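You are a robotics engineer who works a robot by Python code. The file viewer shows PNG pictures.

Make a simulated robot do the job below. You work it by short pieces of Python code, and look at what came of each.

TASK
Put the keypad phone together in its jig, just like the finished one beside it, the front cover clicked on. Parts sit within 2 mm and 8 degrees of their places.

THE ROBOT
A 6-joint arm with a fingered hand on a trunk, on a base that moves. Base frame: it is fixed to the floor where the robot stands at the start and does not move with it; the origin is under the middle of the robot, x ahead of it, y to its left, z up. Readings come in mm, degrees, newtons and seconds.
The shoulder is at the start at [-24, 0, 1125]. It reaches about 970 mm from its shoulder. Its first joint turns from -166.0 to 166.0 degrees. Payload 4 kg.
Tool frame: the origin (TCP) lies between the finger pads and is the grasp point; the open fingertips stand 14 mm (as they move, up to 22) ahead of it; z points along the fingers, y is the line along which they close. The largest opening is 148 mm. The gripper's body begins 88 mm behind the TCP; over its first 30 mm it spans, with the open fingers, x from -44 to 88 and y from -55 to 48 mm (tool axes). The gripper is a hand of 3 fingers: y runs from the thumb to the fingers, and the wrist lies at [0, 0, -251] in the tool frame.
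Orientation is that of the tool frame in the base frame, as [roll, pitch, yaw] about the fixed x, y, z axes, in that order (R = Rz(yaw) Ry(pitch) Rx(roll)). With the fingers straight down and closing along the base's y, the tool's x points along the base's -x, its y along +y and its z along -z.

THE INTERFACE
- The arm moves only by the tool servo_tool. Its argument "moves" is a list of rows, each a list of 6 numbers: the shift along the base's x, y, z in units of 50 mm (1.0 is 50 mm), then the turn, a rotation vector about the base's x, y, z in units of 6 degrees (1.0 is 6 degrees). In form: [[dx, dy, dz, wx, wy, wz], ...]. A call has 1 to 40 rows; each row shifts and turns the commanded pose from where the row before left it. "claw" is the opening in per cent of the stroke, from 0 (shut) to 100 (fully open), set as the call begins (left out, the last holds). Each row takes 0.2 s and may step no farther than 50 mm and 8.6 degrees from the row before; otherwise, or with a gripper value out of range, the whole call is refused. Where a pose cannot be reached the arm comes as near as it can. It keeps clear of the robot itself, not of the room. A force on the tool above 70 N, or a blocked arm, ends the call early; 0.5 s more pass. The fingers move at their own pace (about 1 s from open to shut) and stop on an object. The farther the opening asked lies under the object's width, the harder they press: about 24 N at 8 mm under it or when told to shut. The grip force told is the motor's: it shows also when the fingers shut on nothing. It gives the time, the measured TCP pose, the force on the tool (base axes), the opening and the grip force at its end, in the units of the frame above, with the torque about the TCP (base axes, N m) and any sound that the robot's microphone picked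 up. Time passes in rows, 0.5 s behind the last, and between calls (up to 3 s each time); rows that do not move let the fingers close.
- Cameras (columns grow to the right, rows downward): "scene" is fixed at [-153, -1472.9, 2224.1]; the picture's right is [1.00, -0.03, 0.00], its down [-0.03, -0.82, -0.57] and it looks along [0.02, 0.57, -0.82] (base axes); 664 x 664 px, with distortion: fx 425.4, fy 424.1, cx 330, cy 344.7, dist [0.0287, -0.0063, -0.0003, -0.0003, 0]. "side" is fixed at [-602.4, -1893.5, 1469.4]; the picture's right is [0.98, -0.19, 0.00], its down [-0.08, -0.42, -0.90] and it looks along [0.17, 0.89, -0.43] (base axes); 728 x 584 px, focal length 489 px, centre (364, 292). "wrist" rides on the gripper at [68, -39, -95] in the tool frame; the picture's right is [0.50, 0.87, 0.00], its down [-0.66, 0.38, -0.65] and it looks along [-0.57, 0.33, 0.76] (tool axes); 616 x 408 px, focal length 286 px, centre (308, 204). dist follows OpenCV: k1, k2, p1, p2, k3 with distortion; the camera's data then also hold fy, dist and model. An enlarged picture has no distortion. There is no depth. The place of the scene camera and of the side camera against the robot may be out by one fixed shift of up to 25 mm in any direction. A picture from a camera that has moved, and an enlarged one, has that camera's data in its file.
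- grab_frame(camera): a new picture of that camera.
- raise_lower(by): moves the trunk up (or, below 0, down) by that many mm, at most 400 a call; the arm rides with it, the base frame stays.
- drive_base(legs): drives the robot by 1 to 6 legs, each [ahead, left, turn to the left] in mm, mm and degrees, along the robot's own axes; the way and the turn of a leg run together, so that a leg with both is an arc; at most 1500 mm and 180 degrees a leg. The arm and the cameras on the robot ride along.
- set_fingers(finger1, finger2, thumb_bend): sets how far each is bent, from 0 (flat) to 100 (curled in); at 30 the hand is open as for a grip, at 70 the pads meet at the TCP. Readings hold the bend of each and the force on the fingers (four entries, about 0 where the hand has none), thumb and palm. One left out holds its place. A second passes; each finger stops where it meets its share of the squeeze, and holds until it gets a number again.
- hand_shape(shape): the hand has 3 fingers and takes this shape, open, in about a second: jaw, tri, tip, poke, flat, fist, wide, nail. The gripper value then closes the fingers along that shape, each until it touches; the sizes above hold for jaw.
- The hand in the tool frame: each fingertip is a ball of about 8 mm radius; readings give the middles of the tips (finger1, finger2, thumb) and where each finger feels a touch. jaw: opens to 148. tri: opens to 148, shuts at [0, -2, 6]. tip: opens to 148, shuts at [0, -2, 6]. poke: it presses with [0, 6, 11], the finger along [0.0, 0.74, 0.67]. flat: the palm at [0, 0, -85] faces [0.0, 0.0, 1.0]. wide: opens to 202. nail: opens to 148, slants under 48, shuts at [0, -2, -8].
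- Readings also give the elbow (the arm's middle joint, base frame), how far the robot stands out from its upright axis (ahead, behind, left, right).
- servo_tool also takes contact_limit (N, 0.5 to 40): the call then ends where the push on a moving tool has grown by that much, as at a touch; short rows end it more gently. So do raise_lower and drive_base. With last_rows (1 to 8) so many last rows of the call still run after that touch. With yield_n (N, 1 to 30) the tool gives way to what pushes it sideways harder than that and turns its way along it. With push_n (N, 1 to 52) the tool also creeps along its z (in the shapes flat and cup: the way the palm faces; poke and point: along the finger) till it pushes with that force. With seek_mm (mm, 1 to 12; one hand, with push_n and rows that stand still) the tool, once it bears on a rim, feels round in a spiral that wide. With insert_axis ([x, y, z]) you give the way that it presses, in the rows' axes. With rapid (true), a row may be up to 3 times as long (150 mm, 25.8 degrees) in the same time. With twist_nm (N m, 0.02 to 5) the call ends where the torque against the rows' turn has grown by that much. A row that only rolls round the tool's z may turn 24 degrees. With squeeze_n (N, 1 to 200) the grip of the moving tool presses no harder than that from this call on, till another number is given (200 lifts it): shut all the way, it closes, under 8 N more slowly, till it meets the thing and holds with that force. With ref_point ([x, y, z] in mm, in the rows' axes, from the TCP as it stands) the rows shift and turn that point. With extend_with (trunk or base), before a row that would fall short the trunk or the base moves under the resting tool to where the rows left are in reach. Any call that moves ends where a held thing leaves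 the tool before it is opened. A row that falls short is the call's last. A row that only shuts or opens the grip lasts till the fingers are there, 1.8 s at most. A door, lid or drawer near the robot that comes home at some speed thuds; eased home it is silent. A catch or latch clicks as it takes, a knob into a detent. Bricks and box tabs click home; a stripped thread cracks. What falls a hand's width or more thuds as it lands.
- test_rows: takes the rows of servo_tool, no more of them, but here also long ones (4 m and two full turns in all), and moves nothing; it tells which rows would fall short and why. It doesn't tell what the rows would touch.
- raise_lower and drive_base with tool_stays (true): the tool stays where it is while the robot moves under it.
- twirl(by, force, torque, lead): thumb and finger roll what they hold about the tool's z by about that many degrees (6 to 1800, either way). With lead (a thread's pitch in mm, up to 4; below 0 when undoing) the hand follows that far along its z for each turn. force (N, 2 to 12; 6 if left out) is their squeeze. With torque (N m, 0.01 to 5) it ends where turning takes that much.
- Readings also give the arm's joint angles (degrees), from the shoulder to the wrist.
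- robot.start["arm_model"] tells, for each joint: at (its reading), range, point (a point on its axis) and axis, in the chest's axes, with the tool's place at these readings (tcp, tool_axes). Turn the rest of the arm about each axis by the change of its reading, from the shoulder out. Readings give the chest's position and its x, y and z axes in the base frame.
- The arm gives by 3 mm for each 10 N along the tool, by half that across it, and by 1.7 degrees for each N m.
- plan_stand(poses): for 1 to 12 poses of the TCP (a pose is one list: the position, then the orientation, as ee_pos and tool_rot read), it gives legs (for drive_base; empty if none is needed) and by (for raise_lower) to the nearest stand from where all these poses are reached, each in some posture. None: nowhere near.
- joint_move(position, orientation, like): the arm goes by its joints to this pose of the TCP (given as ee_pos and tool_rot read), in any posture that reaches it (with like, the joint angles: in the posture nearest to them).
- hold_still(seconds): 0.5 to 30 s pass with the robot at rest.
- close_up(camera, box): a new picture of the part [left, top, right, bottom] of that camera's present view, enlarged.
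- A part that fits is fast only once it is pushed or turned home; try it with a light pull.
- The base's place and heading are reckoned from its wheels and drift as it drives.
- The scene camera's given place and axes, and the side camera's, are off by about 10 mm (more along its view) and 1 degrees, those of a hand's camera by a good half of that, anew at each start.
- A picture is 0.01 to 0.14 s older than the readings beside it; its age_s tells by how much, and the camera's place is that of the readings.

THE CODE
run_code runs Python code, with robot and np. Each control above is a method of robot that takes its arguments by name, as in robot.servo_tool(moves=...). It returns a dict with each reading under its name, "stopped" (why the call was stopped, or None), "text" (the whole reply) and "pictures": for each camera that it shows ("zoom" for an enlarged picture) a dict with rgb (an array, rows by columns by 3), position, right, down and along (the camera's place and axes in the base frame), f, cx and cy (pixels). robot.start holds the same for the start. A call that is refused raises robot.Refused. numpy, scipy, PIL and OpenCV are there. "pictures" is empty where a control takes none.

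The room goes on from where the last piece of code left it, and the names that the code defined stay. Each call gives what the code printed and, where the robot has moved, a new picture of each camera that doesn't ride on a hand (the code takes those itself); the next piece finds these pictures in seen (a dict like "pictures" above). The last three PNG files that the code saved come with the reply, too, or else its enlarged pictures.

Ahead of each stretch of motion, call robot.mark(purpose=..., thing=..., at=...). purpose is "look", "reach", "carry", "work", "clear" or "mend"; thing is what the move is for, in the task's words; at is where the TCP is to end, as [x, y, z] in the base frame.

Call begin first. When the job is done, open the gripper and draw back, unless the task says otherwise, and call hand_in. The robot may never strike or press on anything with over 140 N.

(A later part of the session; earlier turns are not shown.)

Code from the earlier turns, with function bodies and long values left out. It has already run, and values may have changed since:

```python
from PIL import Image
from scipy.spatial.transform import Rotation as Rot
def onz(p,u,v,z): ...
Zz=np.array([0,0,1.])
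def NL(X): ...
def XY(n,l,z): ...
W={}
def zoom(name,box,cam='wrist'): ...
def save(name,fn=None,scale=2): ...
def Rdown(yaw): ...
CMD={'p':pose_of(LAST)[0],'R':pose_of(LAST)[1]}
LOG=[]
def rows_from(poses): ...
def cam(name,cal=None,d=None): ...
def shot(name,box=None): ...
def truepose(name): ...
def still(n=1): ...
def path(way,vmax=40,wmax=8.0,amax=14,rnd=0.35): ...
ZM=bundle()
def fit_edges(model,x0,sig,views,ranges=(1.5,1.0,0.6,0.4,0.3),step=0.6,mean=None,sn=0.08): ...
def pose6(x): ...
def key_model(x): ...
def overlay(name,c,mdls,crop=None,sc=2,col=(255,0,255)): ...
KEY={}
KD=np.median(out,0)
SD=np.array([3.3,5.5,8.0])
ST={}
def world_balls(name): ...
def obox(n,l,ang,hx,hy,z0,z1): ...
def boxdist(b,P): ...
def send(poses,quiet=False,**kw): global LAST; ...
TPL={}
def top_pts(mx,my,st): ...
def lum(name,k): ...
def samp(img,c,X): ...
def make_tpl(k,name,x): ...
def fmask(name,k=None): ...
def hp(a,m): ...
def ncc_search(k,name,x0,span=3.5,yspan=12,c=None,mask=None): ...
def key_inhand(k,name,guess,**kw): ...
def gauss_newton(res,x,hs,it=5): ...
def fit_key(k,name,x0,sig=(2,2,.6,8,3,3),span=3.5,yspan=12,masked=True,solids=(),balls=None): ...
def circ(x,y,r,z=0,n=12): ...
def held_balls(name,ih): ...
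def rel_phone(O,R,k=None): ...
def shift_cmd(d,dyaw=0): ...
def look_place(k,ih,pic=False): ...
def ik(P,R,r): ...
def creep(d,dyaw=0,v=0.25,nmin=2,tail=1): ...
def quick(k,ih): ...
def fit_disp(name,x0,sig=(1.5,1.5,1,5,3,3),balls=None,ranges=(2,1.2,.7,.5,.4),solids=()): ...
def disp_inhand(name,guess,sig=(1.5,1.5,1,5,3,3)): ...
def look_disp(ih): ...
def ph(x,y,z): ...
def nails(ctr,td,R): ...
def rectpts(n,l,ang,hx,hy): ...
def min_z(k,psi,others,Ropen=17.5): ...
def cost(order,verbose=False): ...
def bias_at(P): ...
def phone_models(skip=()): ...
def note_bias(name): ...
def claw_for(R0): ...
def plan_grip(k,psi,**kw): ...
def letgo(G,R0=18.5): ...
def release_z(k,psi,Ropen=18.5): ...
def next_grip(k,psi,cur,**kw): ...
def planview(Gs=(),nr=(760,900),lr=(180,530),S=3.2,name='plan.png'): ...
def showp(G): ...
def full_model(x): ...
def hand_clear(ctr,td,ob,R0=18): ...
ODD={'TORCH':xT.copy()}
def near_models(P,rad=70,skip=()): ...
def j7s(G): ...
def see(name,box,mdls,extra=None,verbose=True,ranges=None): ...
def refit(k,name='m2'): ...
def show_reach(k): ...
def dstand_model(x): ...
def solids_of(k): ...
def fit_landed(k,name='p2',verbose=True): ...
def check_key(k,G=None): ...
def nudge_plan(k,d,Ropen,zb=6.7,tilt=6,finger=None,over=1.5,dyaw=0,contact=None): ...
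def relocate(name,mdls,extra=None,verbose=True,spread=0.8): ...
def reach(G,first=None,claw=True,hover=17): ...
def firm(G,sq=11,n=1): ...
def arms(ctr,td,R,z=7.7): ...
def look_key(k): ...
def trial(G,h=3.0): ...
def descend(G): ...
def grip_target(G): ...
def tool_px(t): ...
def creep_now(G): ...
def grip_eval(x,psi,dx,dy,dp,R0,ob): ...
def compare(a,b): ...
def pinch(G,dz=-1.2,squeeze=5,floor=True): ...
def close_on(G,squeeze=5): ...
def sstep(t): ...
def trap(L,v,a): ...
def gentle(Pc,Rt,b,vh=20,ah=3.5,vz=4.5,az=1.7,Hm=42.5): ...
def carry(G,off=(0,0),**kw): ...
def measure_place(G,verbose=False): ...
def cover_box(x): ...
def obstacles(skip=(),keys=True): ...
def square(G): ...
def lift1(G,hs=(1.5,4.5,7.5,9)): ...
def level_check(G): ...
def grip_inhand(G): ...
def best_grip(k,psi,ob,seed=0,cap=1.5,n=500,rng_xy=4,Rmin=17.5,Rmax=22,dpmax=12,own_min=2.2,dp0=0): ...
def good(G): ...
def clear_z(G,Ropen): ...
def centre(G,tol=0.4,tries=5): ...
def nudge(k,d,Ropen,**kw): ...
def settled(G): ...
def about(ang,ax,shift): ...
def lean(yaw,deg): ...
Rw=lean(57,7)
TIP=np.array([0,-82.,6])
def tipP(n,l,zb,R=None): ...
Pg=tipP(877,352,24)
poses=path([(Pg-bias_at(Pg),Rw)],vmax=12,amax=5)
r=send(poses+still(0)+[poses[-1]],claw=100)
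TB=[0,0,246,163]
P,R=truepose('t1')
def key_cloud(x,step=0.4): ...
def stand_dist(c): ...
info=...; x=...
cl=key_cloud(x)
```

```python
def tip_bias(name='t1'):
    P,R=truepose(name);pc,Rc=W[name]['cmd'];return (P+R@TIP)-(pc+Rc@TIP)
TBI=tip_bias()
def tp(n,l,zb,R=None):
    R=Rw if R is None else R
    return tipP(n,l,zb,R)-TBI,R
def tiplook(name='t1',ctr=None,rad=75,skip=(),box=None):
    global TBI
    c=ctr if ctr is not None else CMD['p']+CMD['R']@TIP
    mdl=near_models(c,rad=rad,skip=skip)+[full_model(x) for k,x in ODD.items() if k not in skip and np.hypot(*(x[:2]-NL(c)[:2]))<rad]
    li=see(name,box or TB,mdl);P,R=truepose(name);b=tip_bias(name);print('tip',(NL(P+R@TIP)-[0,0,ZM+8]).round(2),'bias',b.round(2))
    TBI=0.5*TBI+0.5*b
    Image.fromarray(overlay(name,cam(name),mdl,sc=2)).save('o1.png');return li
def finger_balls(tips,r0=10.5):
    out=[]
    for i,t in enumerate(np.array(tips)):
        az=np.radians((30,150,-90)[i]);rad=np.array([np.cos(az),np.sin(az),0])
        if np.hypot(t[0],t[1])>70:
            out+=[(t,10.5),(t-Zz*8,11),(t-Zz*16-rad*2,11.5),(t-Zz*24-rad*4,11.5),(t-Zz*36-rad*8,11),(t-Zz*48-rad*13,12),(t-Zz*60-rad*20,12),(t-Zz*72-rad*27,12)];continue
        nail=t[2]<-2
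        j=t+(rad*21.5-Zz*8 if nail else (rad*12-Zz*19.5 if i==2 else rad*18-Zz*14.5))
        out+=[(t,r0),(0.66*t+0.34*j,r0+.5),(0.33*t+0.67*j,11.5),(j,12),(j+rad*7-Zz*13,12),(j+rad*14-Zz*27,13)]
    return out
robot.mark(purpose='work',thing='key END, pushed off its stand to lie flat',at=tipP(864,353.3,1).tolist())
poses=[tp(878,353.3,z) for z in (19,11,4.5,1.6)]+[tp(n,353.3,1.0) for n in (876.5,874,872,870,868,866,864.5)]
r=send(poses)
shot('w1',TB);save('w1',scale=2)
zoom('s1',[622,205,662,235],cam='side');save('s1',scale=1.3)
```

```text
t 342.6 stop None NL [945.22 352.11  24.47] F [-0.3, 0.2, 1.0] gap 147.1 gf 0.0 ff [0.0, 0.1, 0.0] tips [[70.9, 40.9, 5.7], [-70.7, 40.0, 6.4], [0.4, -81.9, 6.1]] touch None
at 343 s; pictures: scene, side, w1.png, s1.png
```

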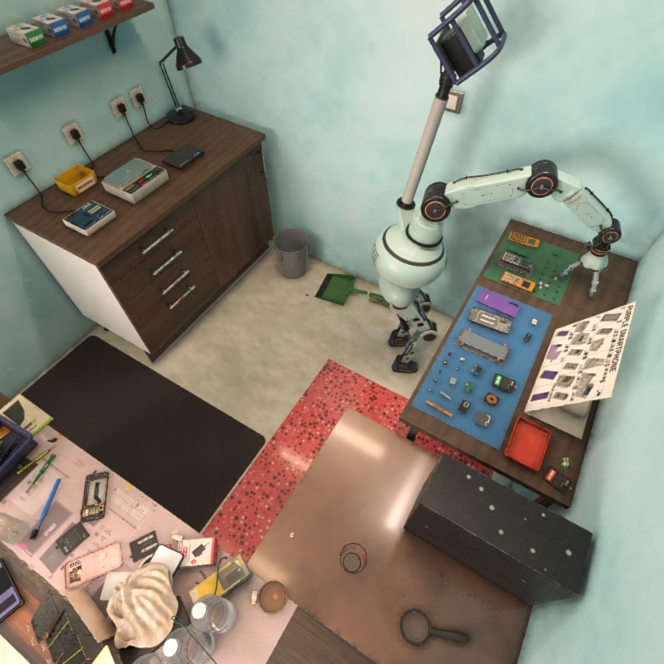

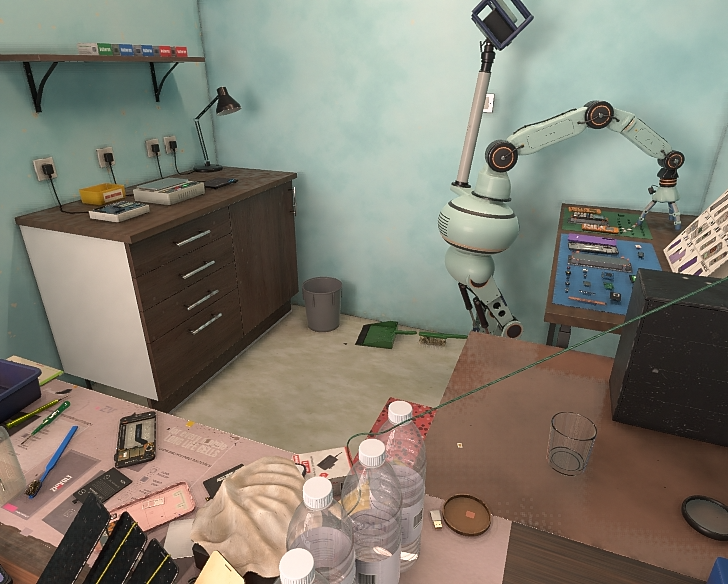

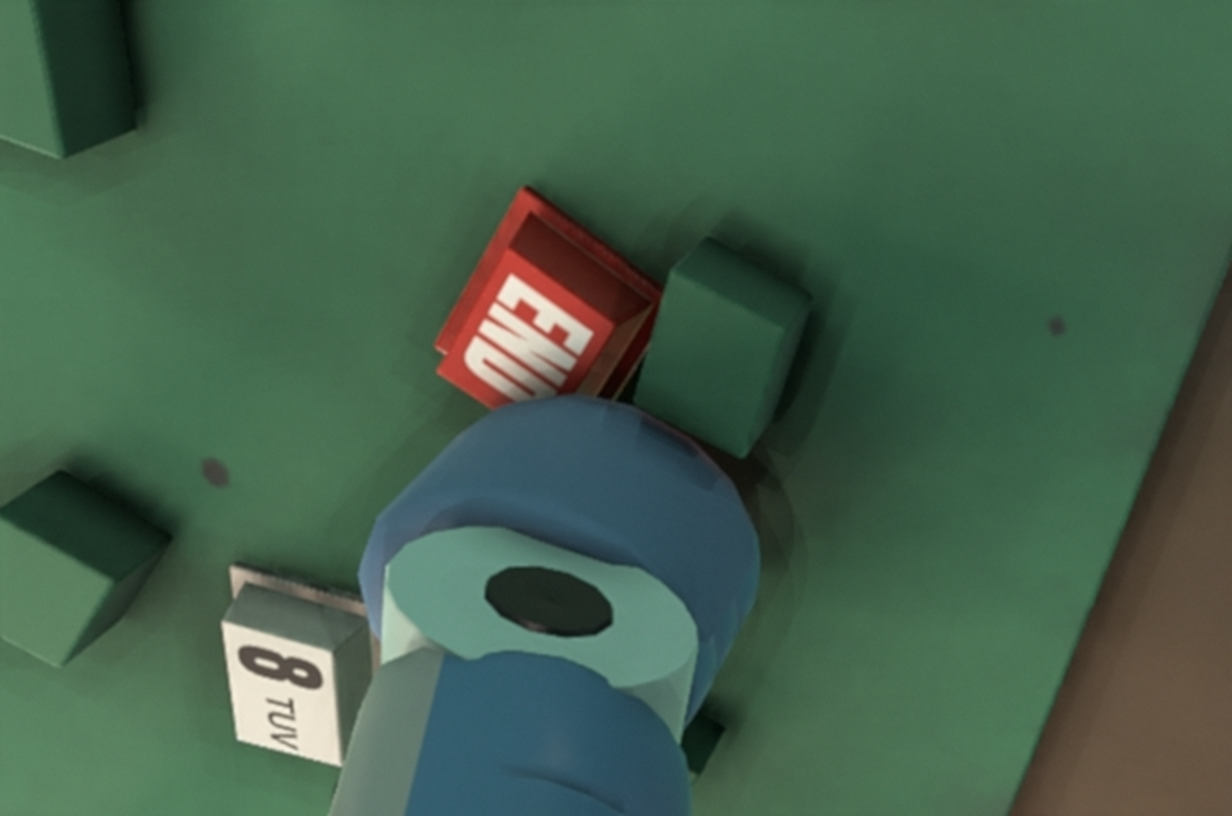

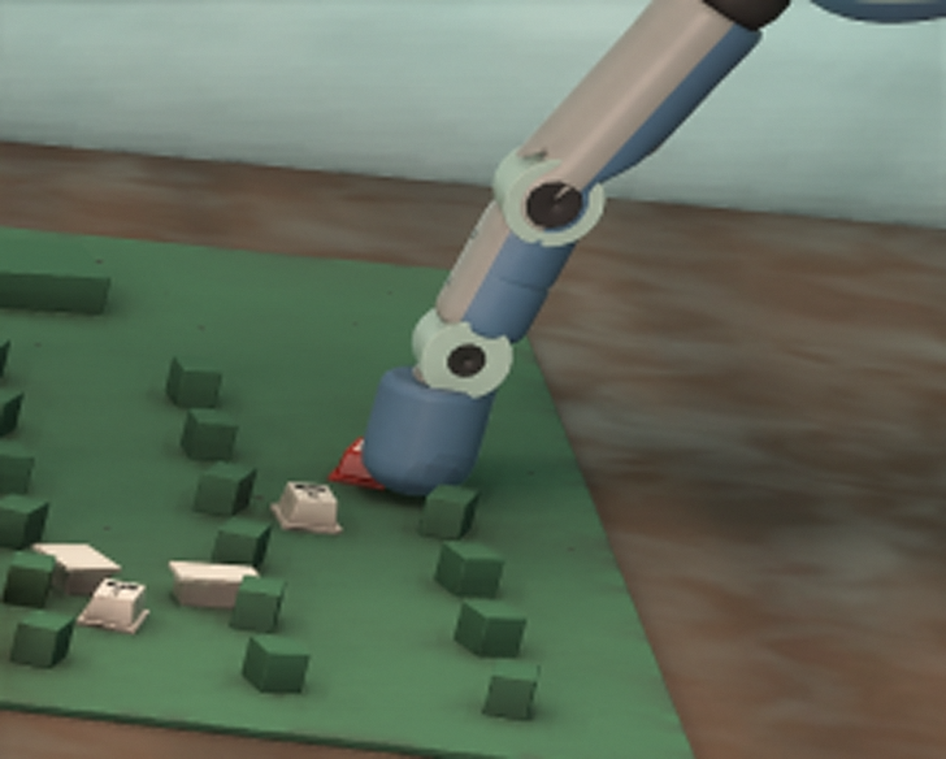

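```python
tiplook('t1',skip=('END',))
c=cam('t1');A,B,C=[NL(onz(c,u/2,v/2,ZM+1.03))[:2] for u,v in ((527,187),(437,346),(663,290))]
print(A,B,C,np.linalg.norm(A-B),np.linalg.norm(A-C))
ctr=(B+C)/2;yw=np.degrees(np.arctan2(*(A-B)[::-1]))-90
x0=np.r_[ctr,ZM,yw,0,0]
x,info=fit_edges(key_model,x0,[1,1,.02,4,.01,.01],[('t1',c,world_balls('t1'))],ranges=(1,.7,.5,.3),step=.4);print(x,info)
KEY['END']=x;ENDFLAT=True
Image.fromarray(overlay('t1',c,[key_model(x),key_model(KEY['8'])],sc=2)).save('o1.png')
for psi in (0,180):
    g=plan_grip('END',psi,rng_xy=9,Rmax=27,dpmax=8)
```

```text
loc t1 n 103 inl 0.29 d [ 0.79  3.06  0.4  -0.02  0.05  0.07] | true-cmd [-0.87  0.89  0.25]
tip [864.45 352.85   0.81] bias [-1.14  0.52  0.36]
[852.58 371.95] [848.12 357.66] [861.4  369.18] 14.96520738693732 9.246258498895383
[855.14 363.03 851.33 -17.14   0.     0.  ] {'n': 219, 'inl': 0.89, 'sd': array([0.01, 0.02, 0.02, 0.09, 0.01, 0.01])}
grip END 0 [-3.9 -4.7 -7.3 23.1] own/pre/fin [6.1 1.2 1.5] st(2, 1) J7 -140
grip END 180 [-9.   9.  -7.7 26.8] own/pre/fin [ 2.8 -0.4 -0.1] st(2, 1) J7 41
at 343 s; pictures: o1.png
```

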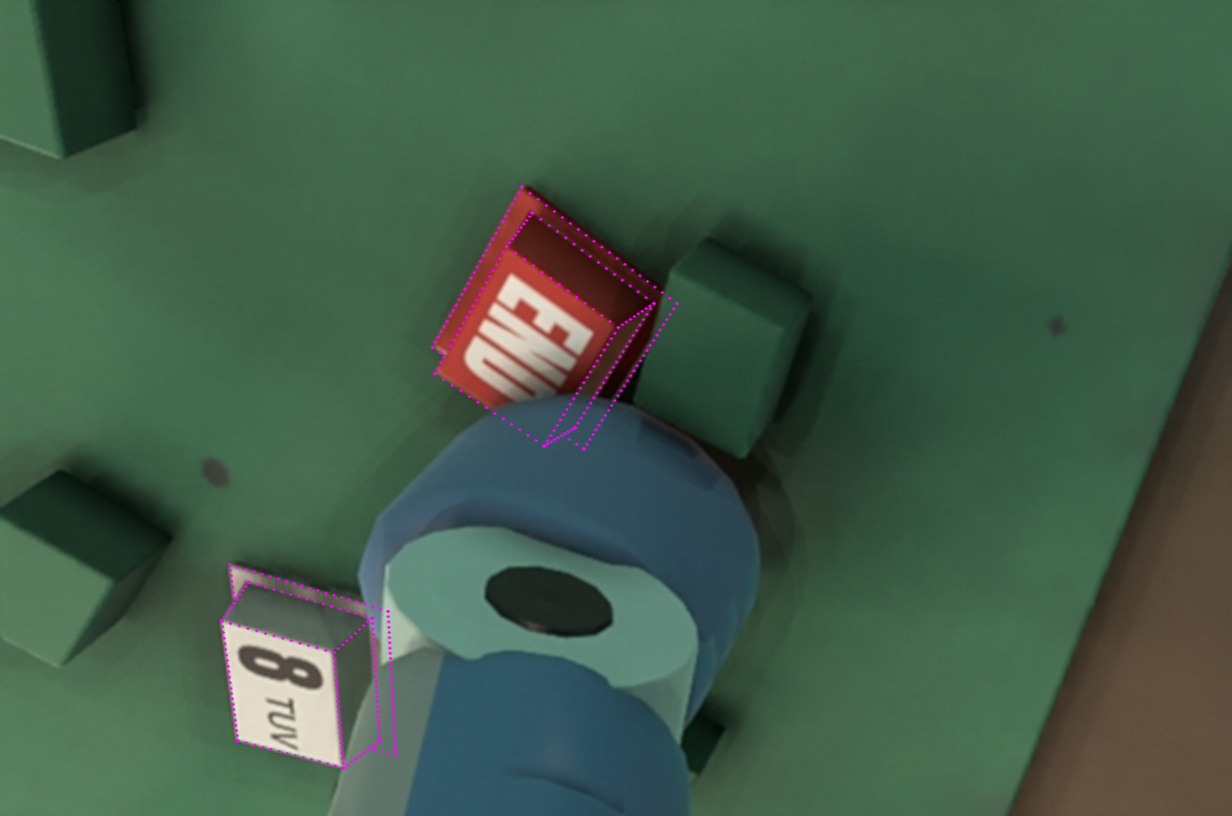

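```python
k8=KEY['8'].copy()
for pos in [(833,310),(835,312),(836,313),(837,311)]:
    KEY['8']=np.r_[pos,k8[2:]];print(pos,end=' ');g=plan_grip('8',180,rng_xy=7,Rmax=25,dpmax=7,n=400)
KEY['8']=k8
robot.mark(purpose='reach',thing='key 8',at=tipP(k8[0],k8[1],6.2).tolist())
poses=path([tp(865,350,12),tp(k8[0],k8[1],12.5),tp(k8[0],k8[1],8)],vmax=16,amax=7,rnd=0.45)
poses+=[tp(k8[0],k8[1],6.6),tp(k8[0],k8[1],5.7)]
r=send(poses)
tiplook('t1',skip=('8',))
```

```text
(833, 310) grip 8 180 [ 0.  0.  0. 18.] own/pre/fin [5.  1.6 2.4] st(2, 3) J7 7
(835, 312) grip 8 180 [-1.5 -0.9 -0.8 18.1] own/pre/fin [4.  1.2 2.1] st(2, 3) J7 8
(836, 313) grip 8 180 [-2.2 -0.4 -2.3 19.6] own/pre/fin [5.5 1.2 2.3] st(2, 3) J7 10
(837, 311) grip 8 180 [-2.8 -1.3 -0.9 20. ] own/pre/fin [4.9 1.2 1.9] st(2, 3) J7 8
t 344.3 stop None NL [922.21 325.12  29.77] F [0.3, 0.3, -0.6] gap 147.1 gf 0.0 ff [0.0, 0.0, 0.4] tips [[70.9, 40.9, 5.7], [-70.7, 40.0, 6.4], [0.4, -81.9, 6.1]] touch [None, None, [0.2, -83.0, 12.6]]
loc t1 n 190 inl 0.19 d [ 1.47  2.26  0.35 -0.01 -0.04  0.12] | true-cmd [-0.6   1.1   0.52]
tip [841.54 324.99   5.85] bias [-0.91  0.65  0.61]
at 344 s; pictures: scene, side, o1.png
```

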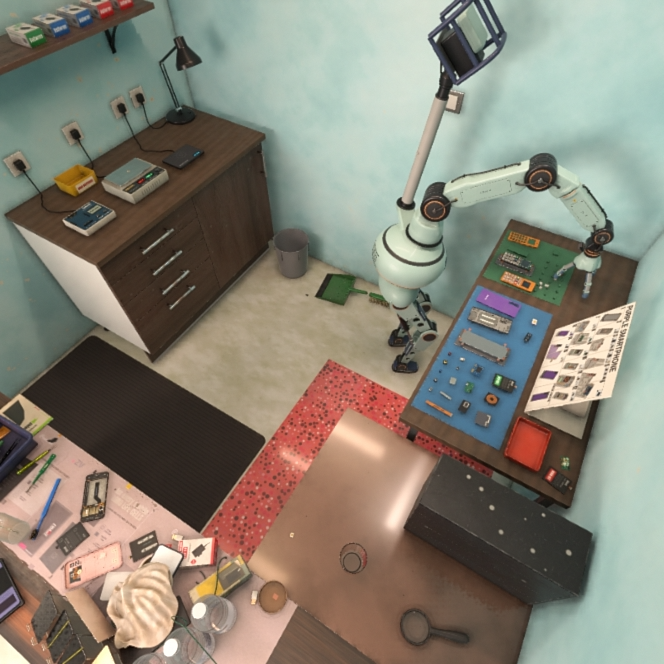

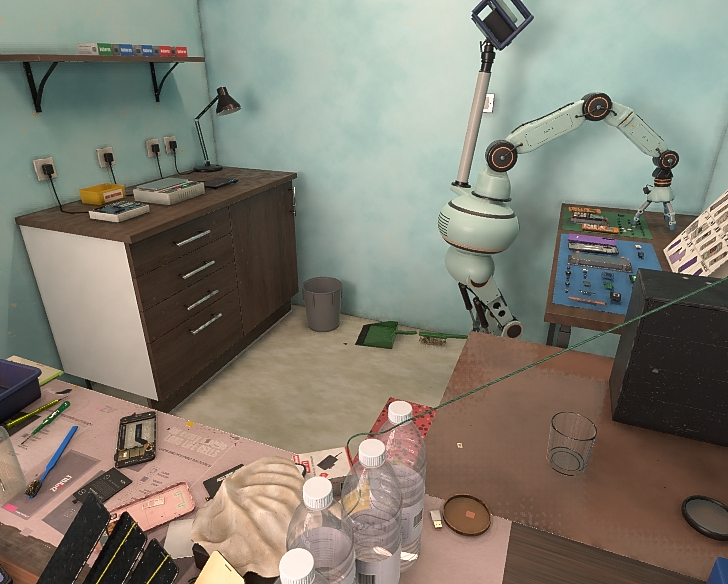

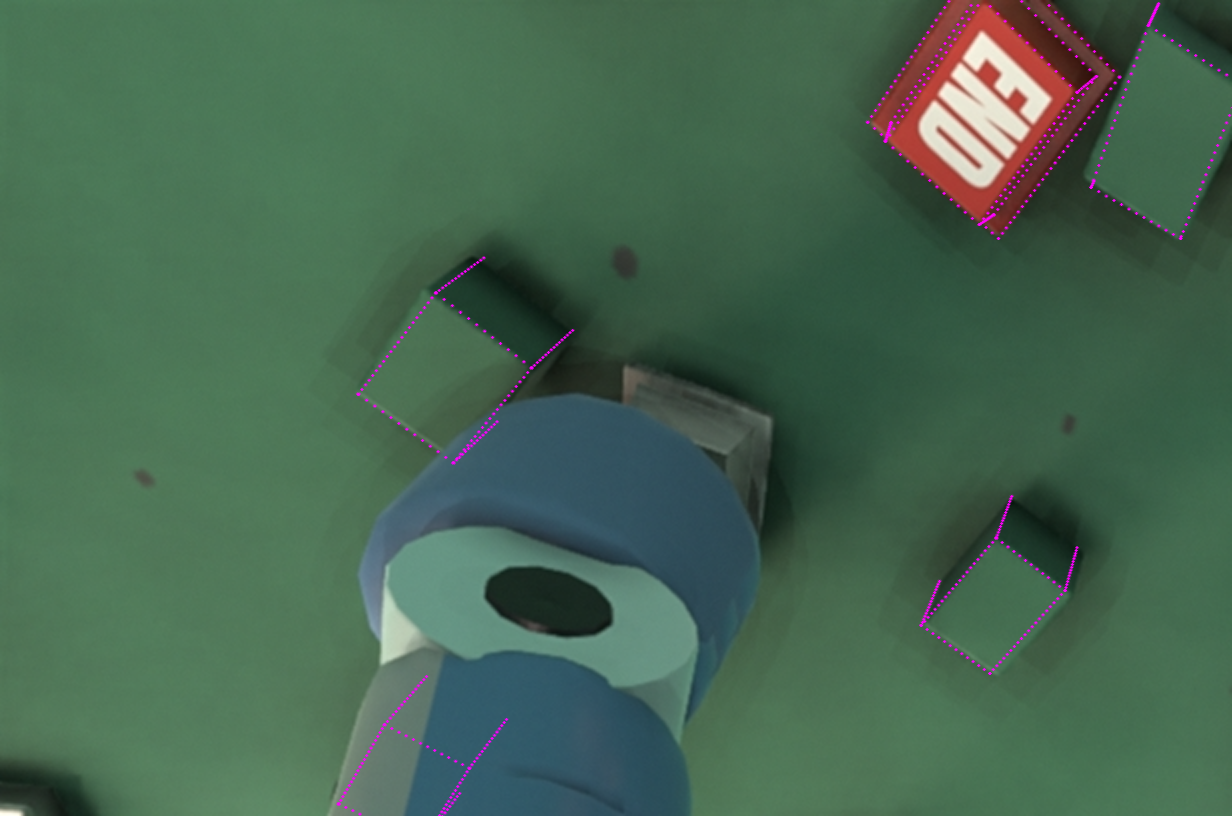

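```python
robot.mark(purpose='work',thing='key 8, slid to where it can be gripped',at=tipP(833.5,310,6).tolist())
zb=5.0
poses=[tp(841.4,324.6,zb)]+[tp(n,l,zb) for n,l in ((841.2,322),(840.4,318),(838.4,314.2),(835.6,311.3),(833.6,310))]
r=send(poses)
tiplook('t1',skip=('8',))
```

```text
t 345.8 stop None NL [913.61 309.16  29.77] F [-0.2, 0.0, -0.8] gap 147.1 gf 0.1 ff [0.0, 0.0, 0.0] tips [[70.9, 40.9, 5.7], [-70.7, 40.0, 6.4], [0.4, -81.9, 6.1]] touch None
loc t1 n 184 inl 0.16 d [0.75 1.99 0.1  0.   0.02 0.01] | true-cmd [-0.9   0.55  0.19]
tip [833.68 309.65   4.85] bias [-1.08  0.33  0.38]
at 346 s; pictures: scene, side, o1.png
```

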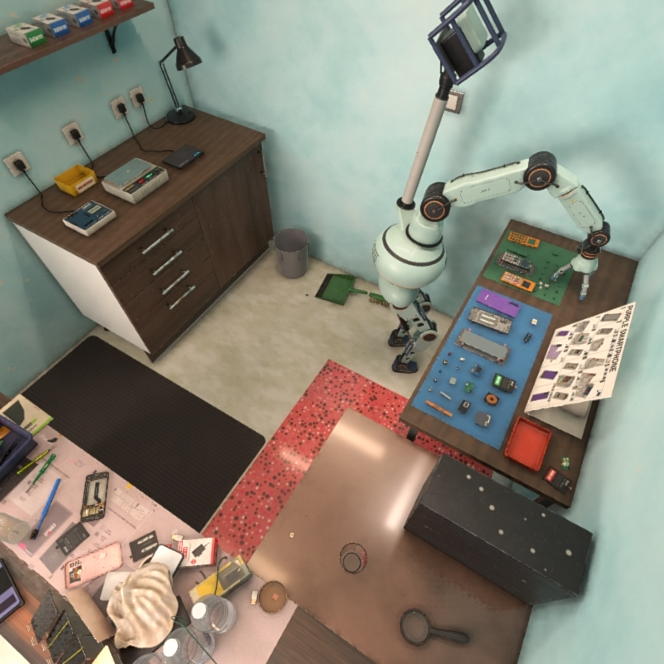

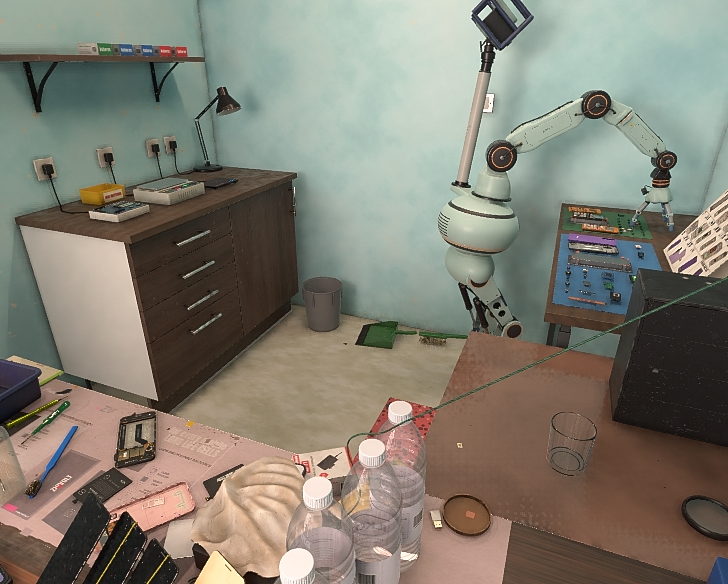

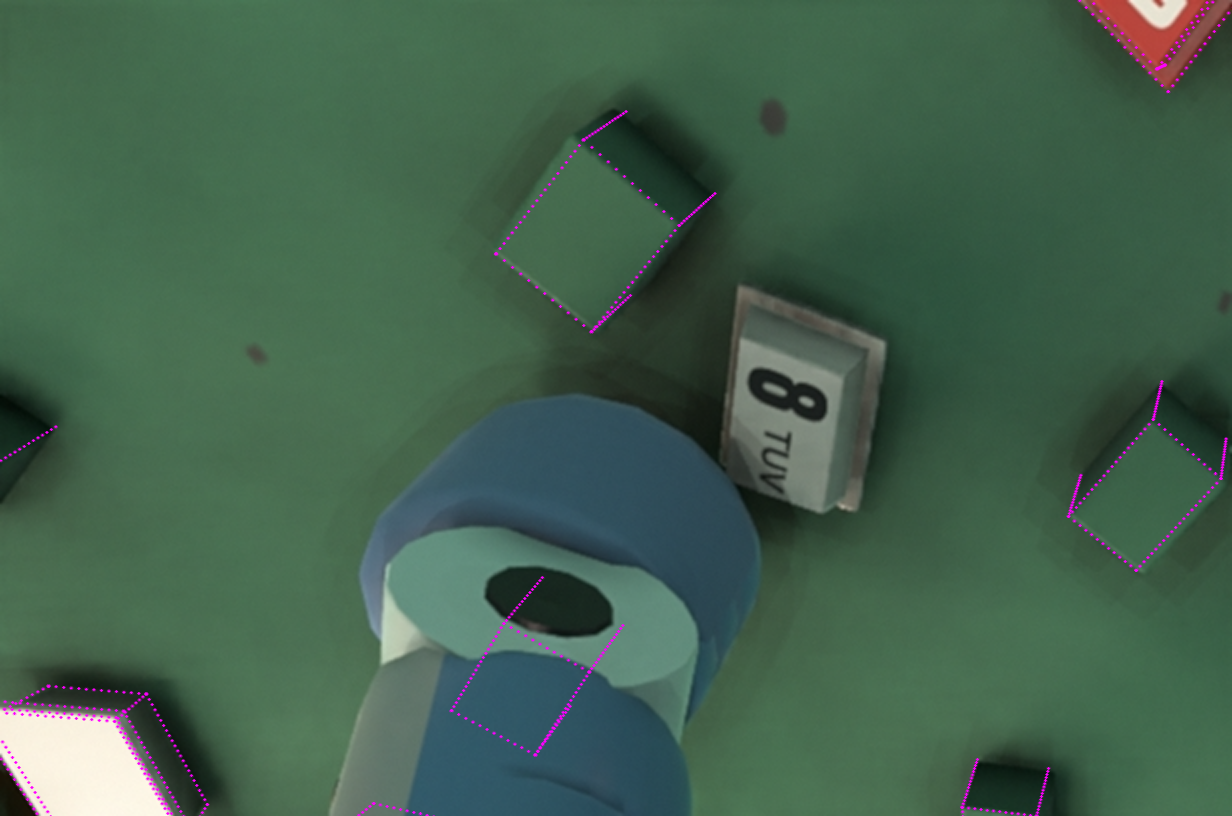

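```python
x,info=fit_key('8','t1',KEY['8']+[0,-4,0,0,0,0],sig=(4,4,.02,15,.02,.02),span=5,yspan=24);print(x,info)
KEY['8']=x
for psi in (0,180): g=plan_grip('8',psi,rng_xy=9,Rmax=27,dpmax=8)
for (tg,kw,r) in LOG[-2:]: print(r['contact_force'],r['finger forces'],r['fingertips'][2])
```

```text
Traceback (most recent call last):
  File "code233", line 1, in <module>
    x,info=fit_key('8','t1',KEY['8']+[0,-4,0,0,0,0],sig=(4,4,.02,15,.02,.02),span=5,yspan=24);print(x,info)
           ~~~~~~~^^^^^^^^^^^^^^^^^^^^^^^^^^^^^^^^^^^^^^^^^^^^^^^^^^^^^^^^^^^^^^^^^^^^^^^^^^^
  File "code55", line 14, in fit_key
    sc,x=ncc_search(k,name,x0,span,yspan,c,mask);mean=np.array(x0,float);sig=np.array(sig,float);img=lum(name,k)
         ~~~~~~~~~~^^^^^^^^^^^^^^^^^^^^^^^^^^^^^
  File "code54", line 25, in ncc_search
    c=c or cam(name);img=lum(name,k);best=(-2,None);T=TPL[k];n=int(span/.15)
                                                      ~~~^^^
KeyError: '8'
at 346 s; pictures: none, as the robot has not moved
```

```python
def edge_find(k,name,x0,model=key_model,span=4,yspan=(0,-12,12),sig=(1,1,.02,5,.01,.01),step=2.0):
    best=None;bl=world_balls(name);c=cam(name)
    g=[(i,j) for i in np.arange(-span,span+.1,step) for j in np.arange(-span,span+.1,step)];g.sort(key=lambda d:np.hypot(*d))
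    for dy in yspan:
        for d in g:
            x,info=fit_edges(model,np.array(x0)+np.r_[d,0,dy,0,0],sig,[(name,c,bl)],ranges=(1.2,.6,.3),step=.8)
            s=info['inl']*min(1,info['n']/60)
            if best is None or s>best[0]: best=(s,x,info)
            if s>0.85: break
        if best[0]>0.85: break
    x,info=fit_edges(model,best[1],sig,[(name,c,bl)],ranges=(.5,.3),step=.4)
    print(k,(x-[0,0,ZM,0,0,0]).round(2),info['inl'],info['n']);return x
def from_corners(name,A,B,z=1.03,sc=2):
    """A, B: pixels of the flange corners (-x,+y) and (+x,+y)"""
    c=cam(name);a,b=[NL(onz(c,u/sc,v/sc,ZM+z))[:2] for u,v in (A,B)];d=(b-a)/np.linalg.norm(b-a)
    return np.r_[(a+b)/2-np.array([-d[1],d[0]])*7.52,ZM,np.degrees(np.arctan2(d[1],d[0])),0,0]
x=edge_find('8','t1',from_corners('t1',(739,286),(886,343)));KEY['8']=x;make_tpl('8','t1',x)
for psi in (0,180): g=plan_grip('8',psi,rng_xy=9,Rmax=27,dpmax=8)
print(list(TPL))
```

```text
8 [840.16 320.07  -0.     4.19   0.    -0.  ] 0.99 259
grip 8 0 [ 9.  -3.8  0.1 22.6] own/pre/fin [ 2.3 -3.1 -2.8] st(1, 2) J7 -172
grip 8 180 [-5.1 -5.9 -5.4 22.6] own/pre/fin [2.2 1.2 1.5] st(1, 2) J7 14
['MENU', '4', '6', '0', 'TORCH', '5', '2', '3', '#', 'BACK', 'CALL', '*', 'OK', '1', '7', '8']
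at 346 s; pictures: none, as the robot has not moved
```

```python
RT=7.6
def kd(c):
    out={}
    for k in ('TORCH','5','9'):
        x=ODD.get(k,KEY[k]);out[k]=round(np.linalg.norm(key_cloud(x)-c,axis=1).min()-RT,1)
    out['st']=round(stand_dist(c)[0]-RT,1);return out
xT=ODD['TORCH'];uT=np.array([-np.sin(np.radians(xT[3])),np.cos(np.radians(xT[3]))])
for d in (3.3,3.75,4.2):
    c=xT[:2]-uT*(7.52+d);print(d,c.round(1),kd(np.r_[c,13.05]))
S0=xT[:2]-uT*(7.52+3.9)
robot.mark(purpose='reach',thing='key TORCH, face-down',at=tipP(*S0,5).tolist())
poses=path([tp(832,306,14),tp(S0[0],S0[1],15.5),tp(S0[0],S0[1],11)],vmax=25,amax=9,rnd=0.45)
r=send(poses)
tiplook('t1')
for k in ('TORCH','5'):
    x,info=fit_edges(full_model,ODD[k],[1,1,.02,4,.01,.01],[('t1',cam('t1'),world_balls('t1'))],ranges=(1,.7,.5,.3),step=.4);print(k,x-ODD[k],info['inl'],info['n'])
```

```text
3.3 [798.7 251.3] {'TORCH': np.float64(-0.0), '5': np.float64(8.3), '9': np.float64(0.4), 'st': np.float64(2.9)}
3.75 [798.9 250.9] {'TORCH': np.float64(0.2), '5': np.float64(8.2), '9': np.float64(0.2), 'st': np.float64(3.1)}
4.2 [799.  250.5] {'TORCH': np.float64(0.4), '5': np.float64(8.2), '9': np.float64(-0.0), 'st': np.float64(3.3)}
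t 347.5 stop None NL [879.57 248.66  34.97] F [-0.1, -0.3, -0.5] gap 147.1 gf 0.0 ff [0.1, 0.0, 0.0] tips [[70.9, 40.9, 5.7], [-70.7, 40.0, 6.4], [0.4, -81.9, 6.1]] touch None
loc t1 n 288 inl 0.38 d [ 1.35  1.74  0.27  0.07 -0.05 -0.02] | true-cmd [-0.72  0.37  1.35]
tip [799.19 250.4   12.12] bias [-0.97  0.07  1.57]
TORCH [ 0.02  0.08 -0.01 -0.46  0.    0.  ] 0.6 231
5 [-0.03 -0.05  0.    0.17 -0.   -0.  ] 0.7 246
at 347 s; pictures: scene, side, o1.png
```

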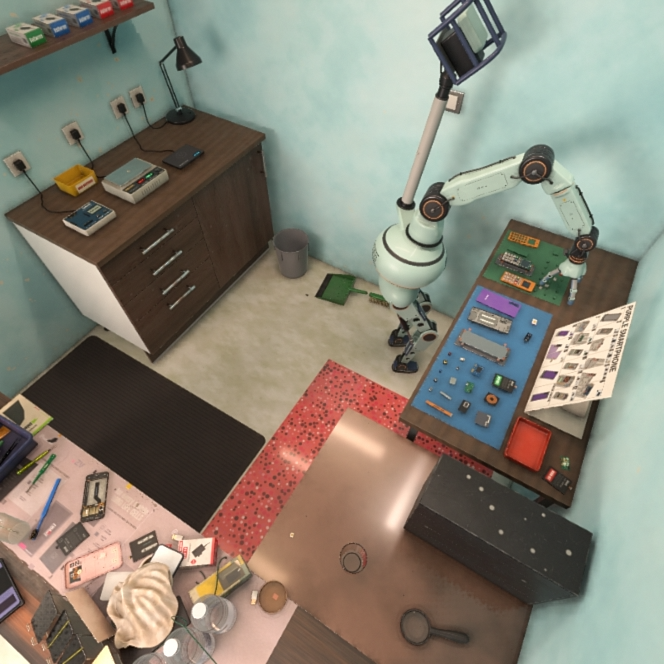

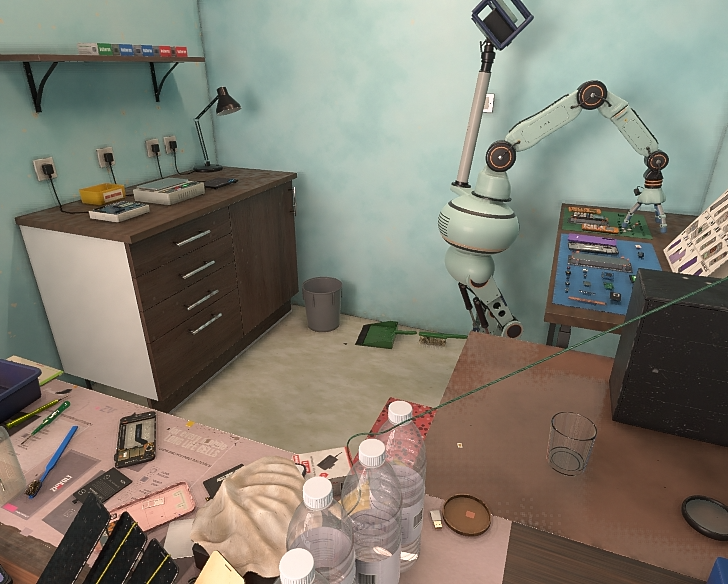

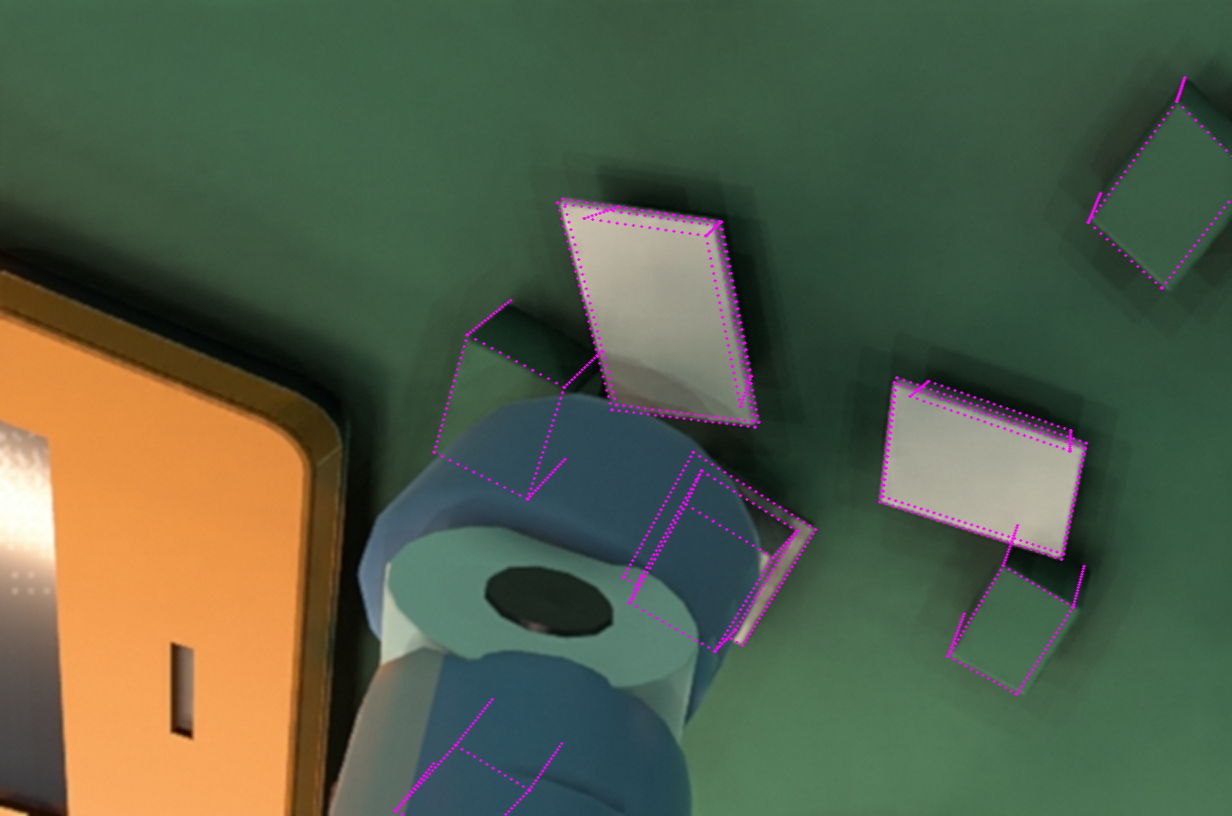

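```python
print(TBI)
r=send([tp(S0[0],S0[1],z) for z in (8,6,5.15)])
tiplook('t1')
```

```text
[-0.99  0.29  1.01]
t 348.3 stop None NL [877.1  251.    28.67] F [0.1, -0.2, 0.5] gap 147.1 gf 0.1 ff [0.0, 0.0, 0.2] tips [[70.9, 40.9, 5.7], [-70.7, 40.0, 6.4], [0.4, -81.9, 6.1]] touch None
loc t1 n 285 inl 0.38 d [ 0.75  1.13 -0.19  0.08 -0.05 -0.02] | true-cmd [-0.96  0.31  1.34]
tip [798.86 250.45   5.81] bias [-1.2   0.07  1.68]
at 348 s; pictures: scene, side, o1.png
```

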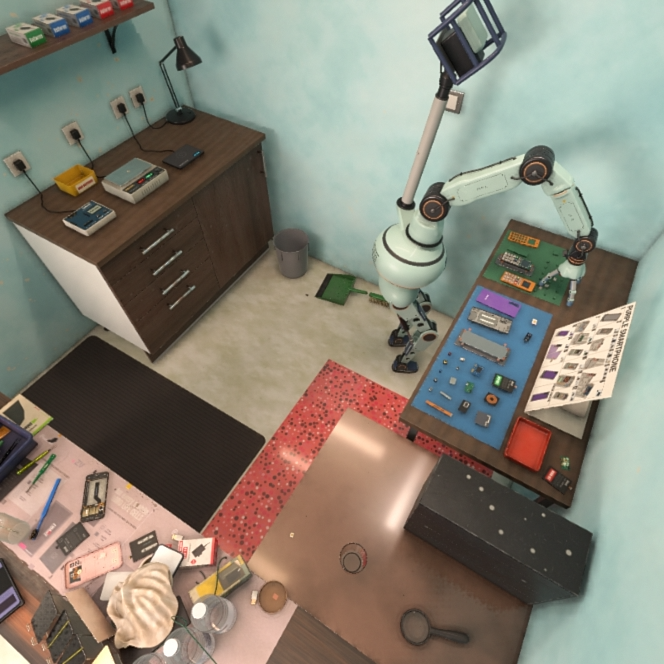

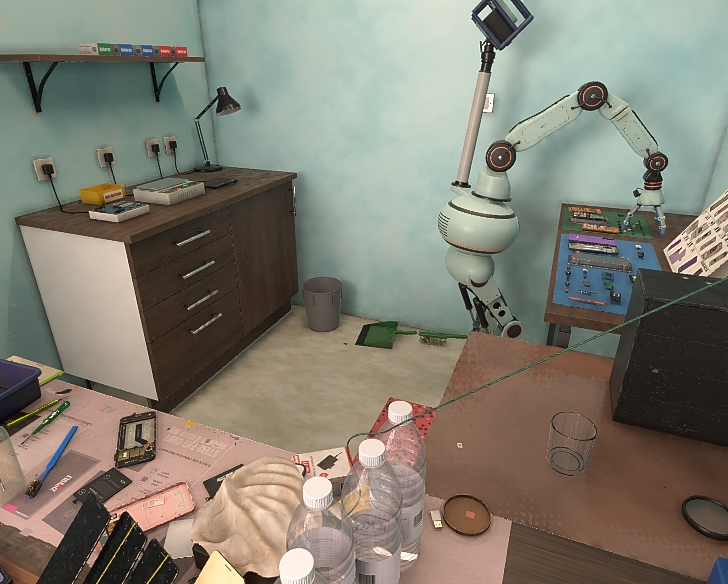

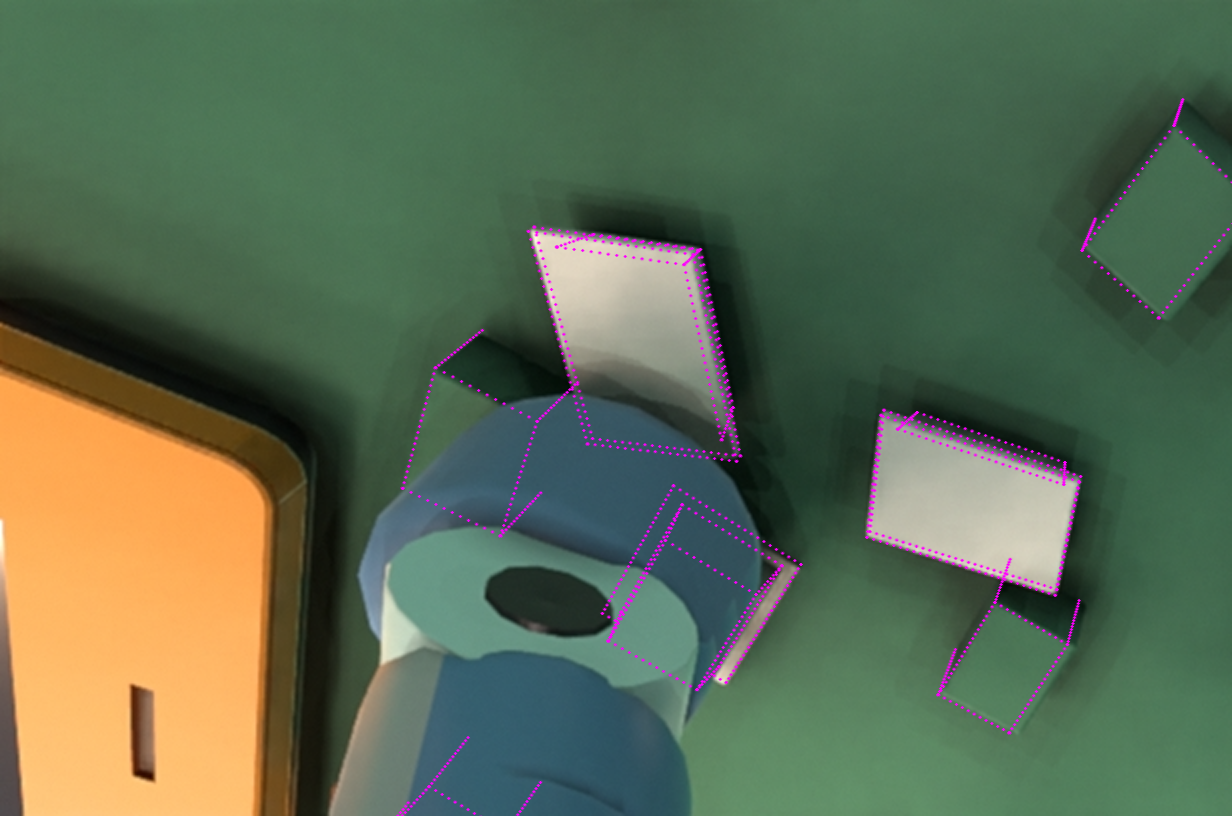

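```python
TBI=tip_bias()
uu=np.array([np.cos(np.radians(101)),np.sin(np.radians(101))]);S1=np.array([798.9,250.7])
robot.mark(purpose='work',thing='key TORCH, pushed clear of its stand',at=tipP(*(S1+uu*11),5).tolist())
r=send([tp(*(S1+uu*s),z) for s,z in ((0.2,5.05),(1.2,4.9),(3.2,4.85),(5.7,4.85),(8.2,4.85),(10,4.85),(11,4.85))])
tiplook('t1',skip=('TORCH',))
```

```text
t 350.1 stop None NL [876.73 261.48  28.97] F [0.1, -0.8, 2.3] gap 147.8 gf 0.0 ff [0.0, 0.0, 2.4] tips [[70.9, 40.9, 5.7], [-70.7, 40.0, 6.4], [0.4, -81.9, 6.1]] touch [None, None, [1.3, -85.5, 11.8]]
loc t1 n 243 inl 0.24 d [ 0.7   2.14  0.56  0.19 -0.13 -0.01] | true-cmd [-1.33  0.37  2.  ]
tip [796.4  261.1    5.88] bias [-1.75 -0.04  2.71]
at 350 s; pictures: scene, side, o1.png
```

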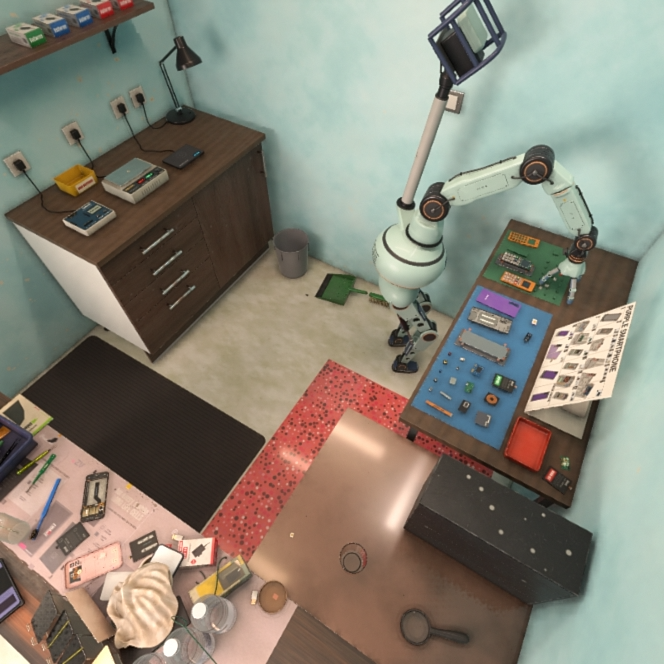

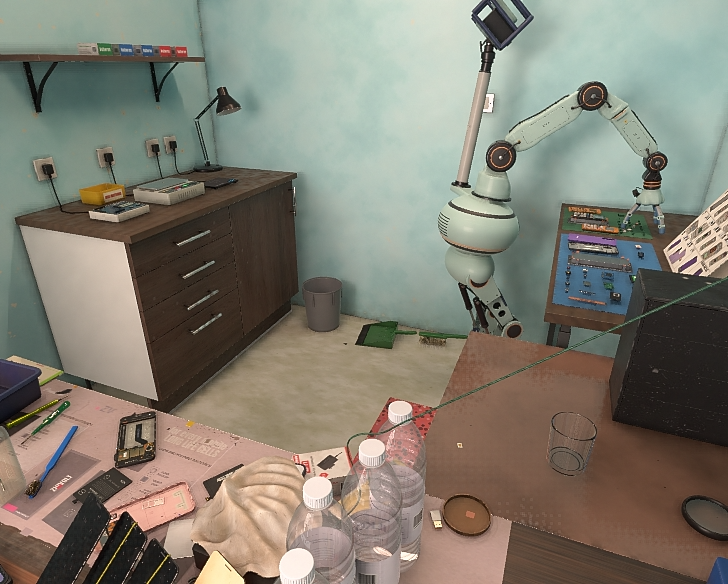

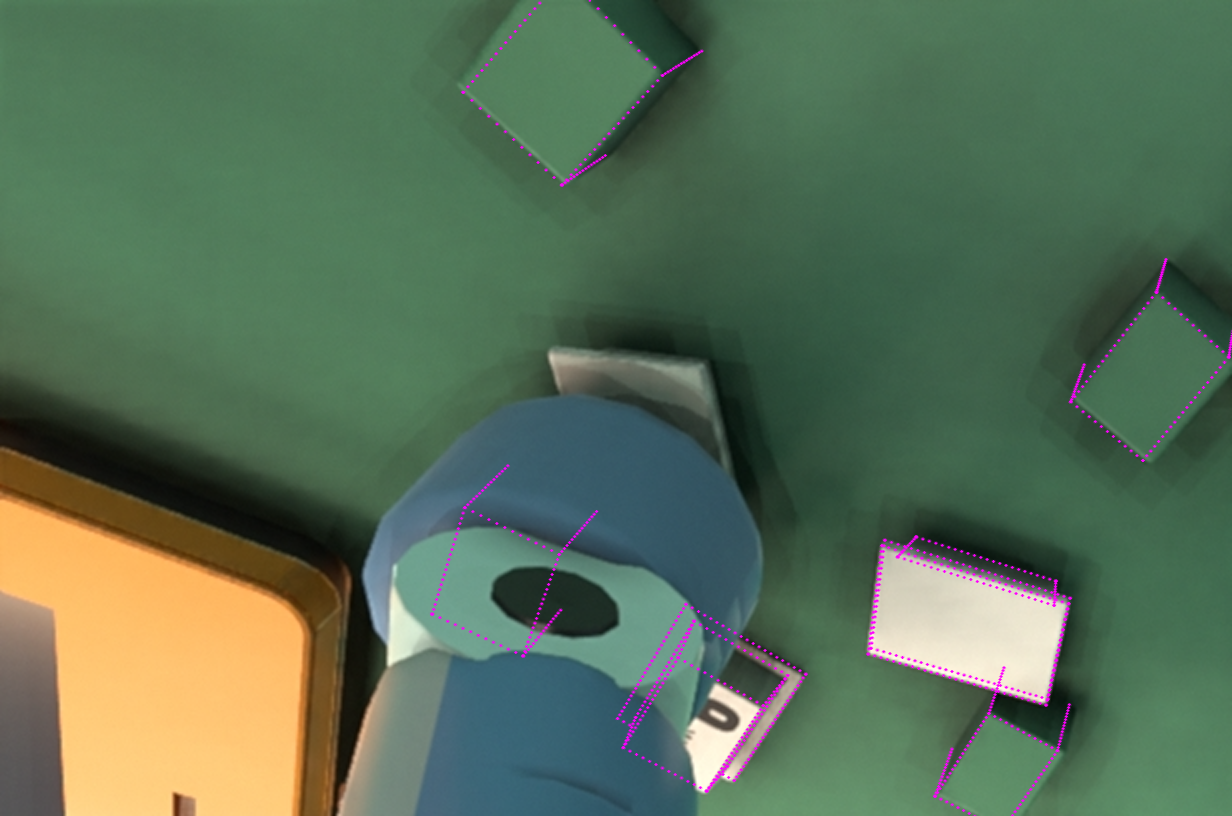

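```python
x,info=fit_edges(full_model,ODD['TORCH'],[1,1,.02,4,.01,.01],[('t1',cam('t1'),world_balls('t1'))],ranges=(1.5,1,.7,.5,.3),step=.4);print(x-ODD['TORCH'],info)
print(from_corners('t1',(548,348),(708,361),z=6.21))
P,R=truepose('t1');print(NL(P+R@np.array([1.3,-85.5,11.8]))-[0,0,ZM])
print(ST[(0,4)],ST[(1,4)],ST[(0,3)],ST[(1,3)],SD)
```

```text
[ 0.94 -0.93  0.    4.67 -0.   -0.  ] {'n': 24, 'inl': 0.73, 'sd': array([0.1 , 0.04, 0.02, 0.79, 0.01, 0.01])}
[794.8  264.68 851.33  23.49   0.     0.  ]
[793.57 262.4    7.73]
[785.69 248.76  -7.94] [825.66 248.41  -9.79] [786.33 288.59 -25.6 ] [825.86 288.55 -15.76] [3.3 5.5 8. ]
at 350 s; pictures: none, as the robot has not moved
```

```python
x=edge_find('TORCH','t1',np.r_[794.8,264.68,ZM+6.21,23.5,0,180],model=full_model,span=0,yspan=(0,));ODD['TORCH']=x
TBI=np.array([-1.2,0.1,1.6])
r=send([tp(795.5,261.3,6.6),tp(793.8,261.5,6.5),tp(793.8,261.5,5.4)])
if r['finger forces'][4]<0.4: r=send([tp(793.8,261.5,4.8)])
zb=(CMD['p']+CMD['R']@TIP+TBI)[2]-ZM-8;print(zb)
r=send([tp(793.2,266.3,zb),tp(792.6,271,zb),tp(792.6,271.3,zb+3),tp(795,268,zb+8)])
tiplook('t1',skip=('TORCH',))
```

```text
TORCH [794.2  263.83   6.21  19.5    0.   180.  ] 0.62 133
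t 351.1 stop None NL [874.45 261.68  30.27] F [0.4, 0.0, 0.1] gap 147.1 gf 0.1 ff [0.0, 0.0, 0.6] tips [[70.9, 40.9, 5.7], [-70.7, 40.0, 6.4], [1.1, -81.0, 5.6]] touch [None, None, [0.2, -81.9, 12.8]]
5.399999999999977
t 352.4 stop None NL [875.9  269.18  36.87] F [-0.1, -0.6, -0.3] gap 147.6 gf 0.1 ff [0.0, 0.0, 0.0] tips [[70.9, 40.9, 5.7], [-70.7, 40.0, 6.4], [0.0, -81.5, 6.0]] touch None
loc t1 n 258 inl 0.23 d [ 0.66  1.42 -1.12  0.05 -0.08 -0.12] | true-cmd [-1.67 -0.37 -0.69]
tip [794.85 267.15  11.17] bias [-1.78 -0.53 -0.63]
at 352 s; pictures: scene, side, o1.png
```

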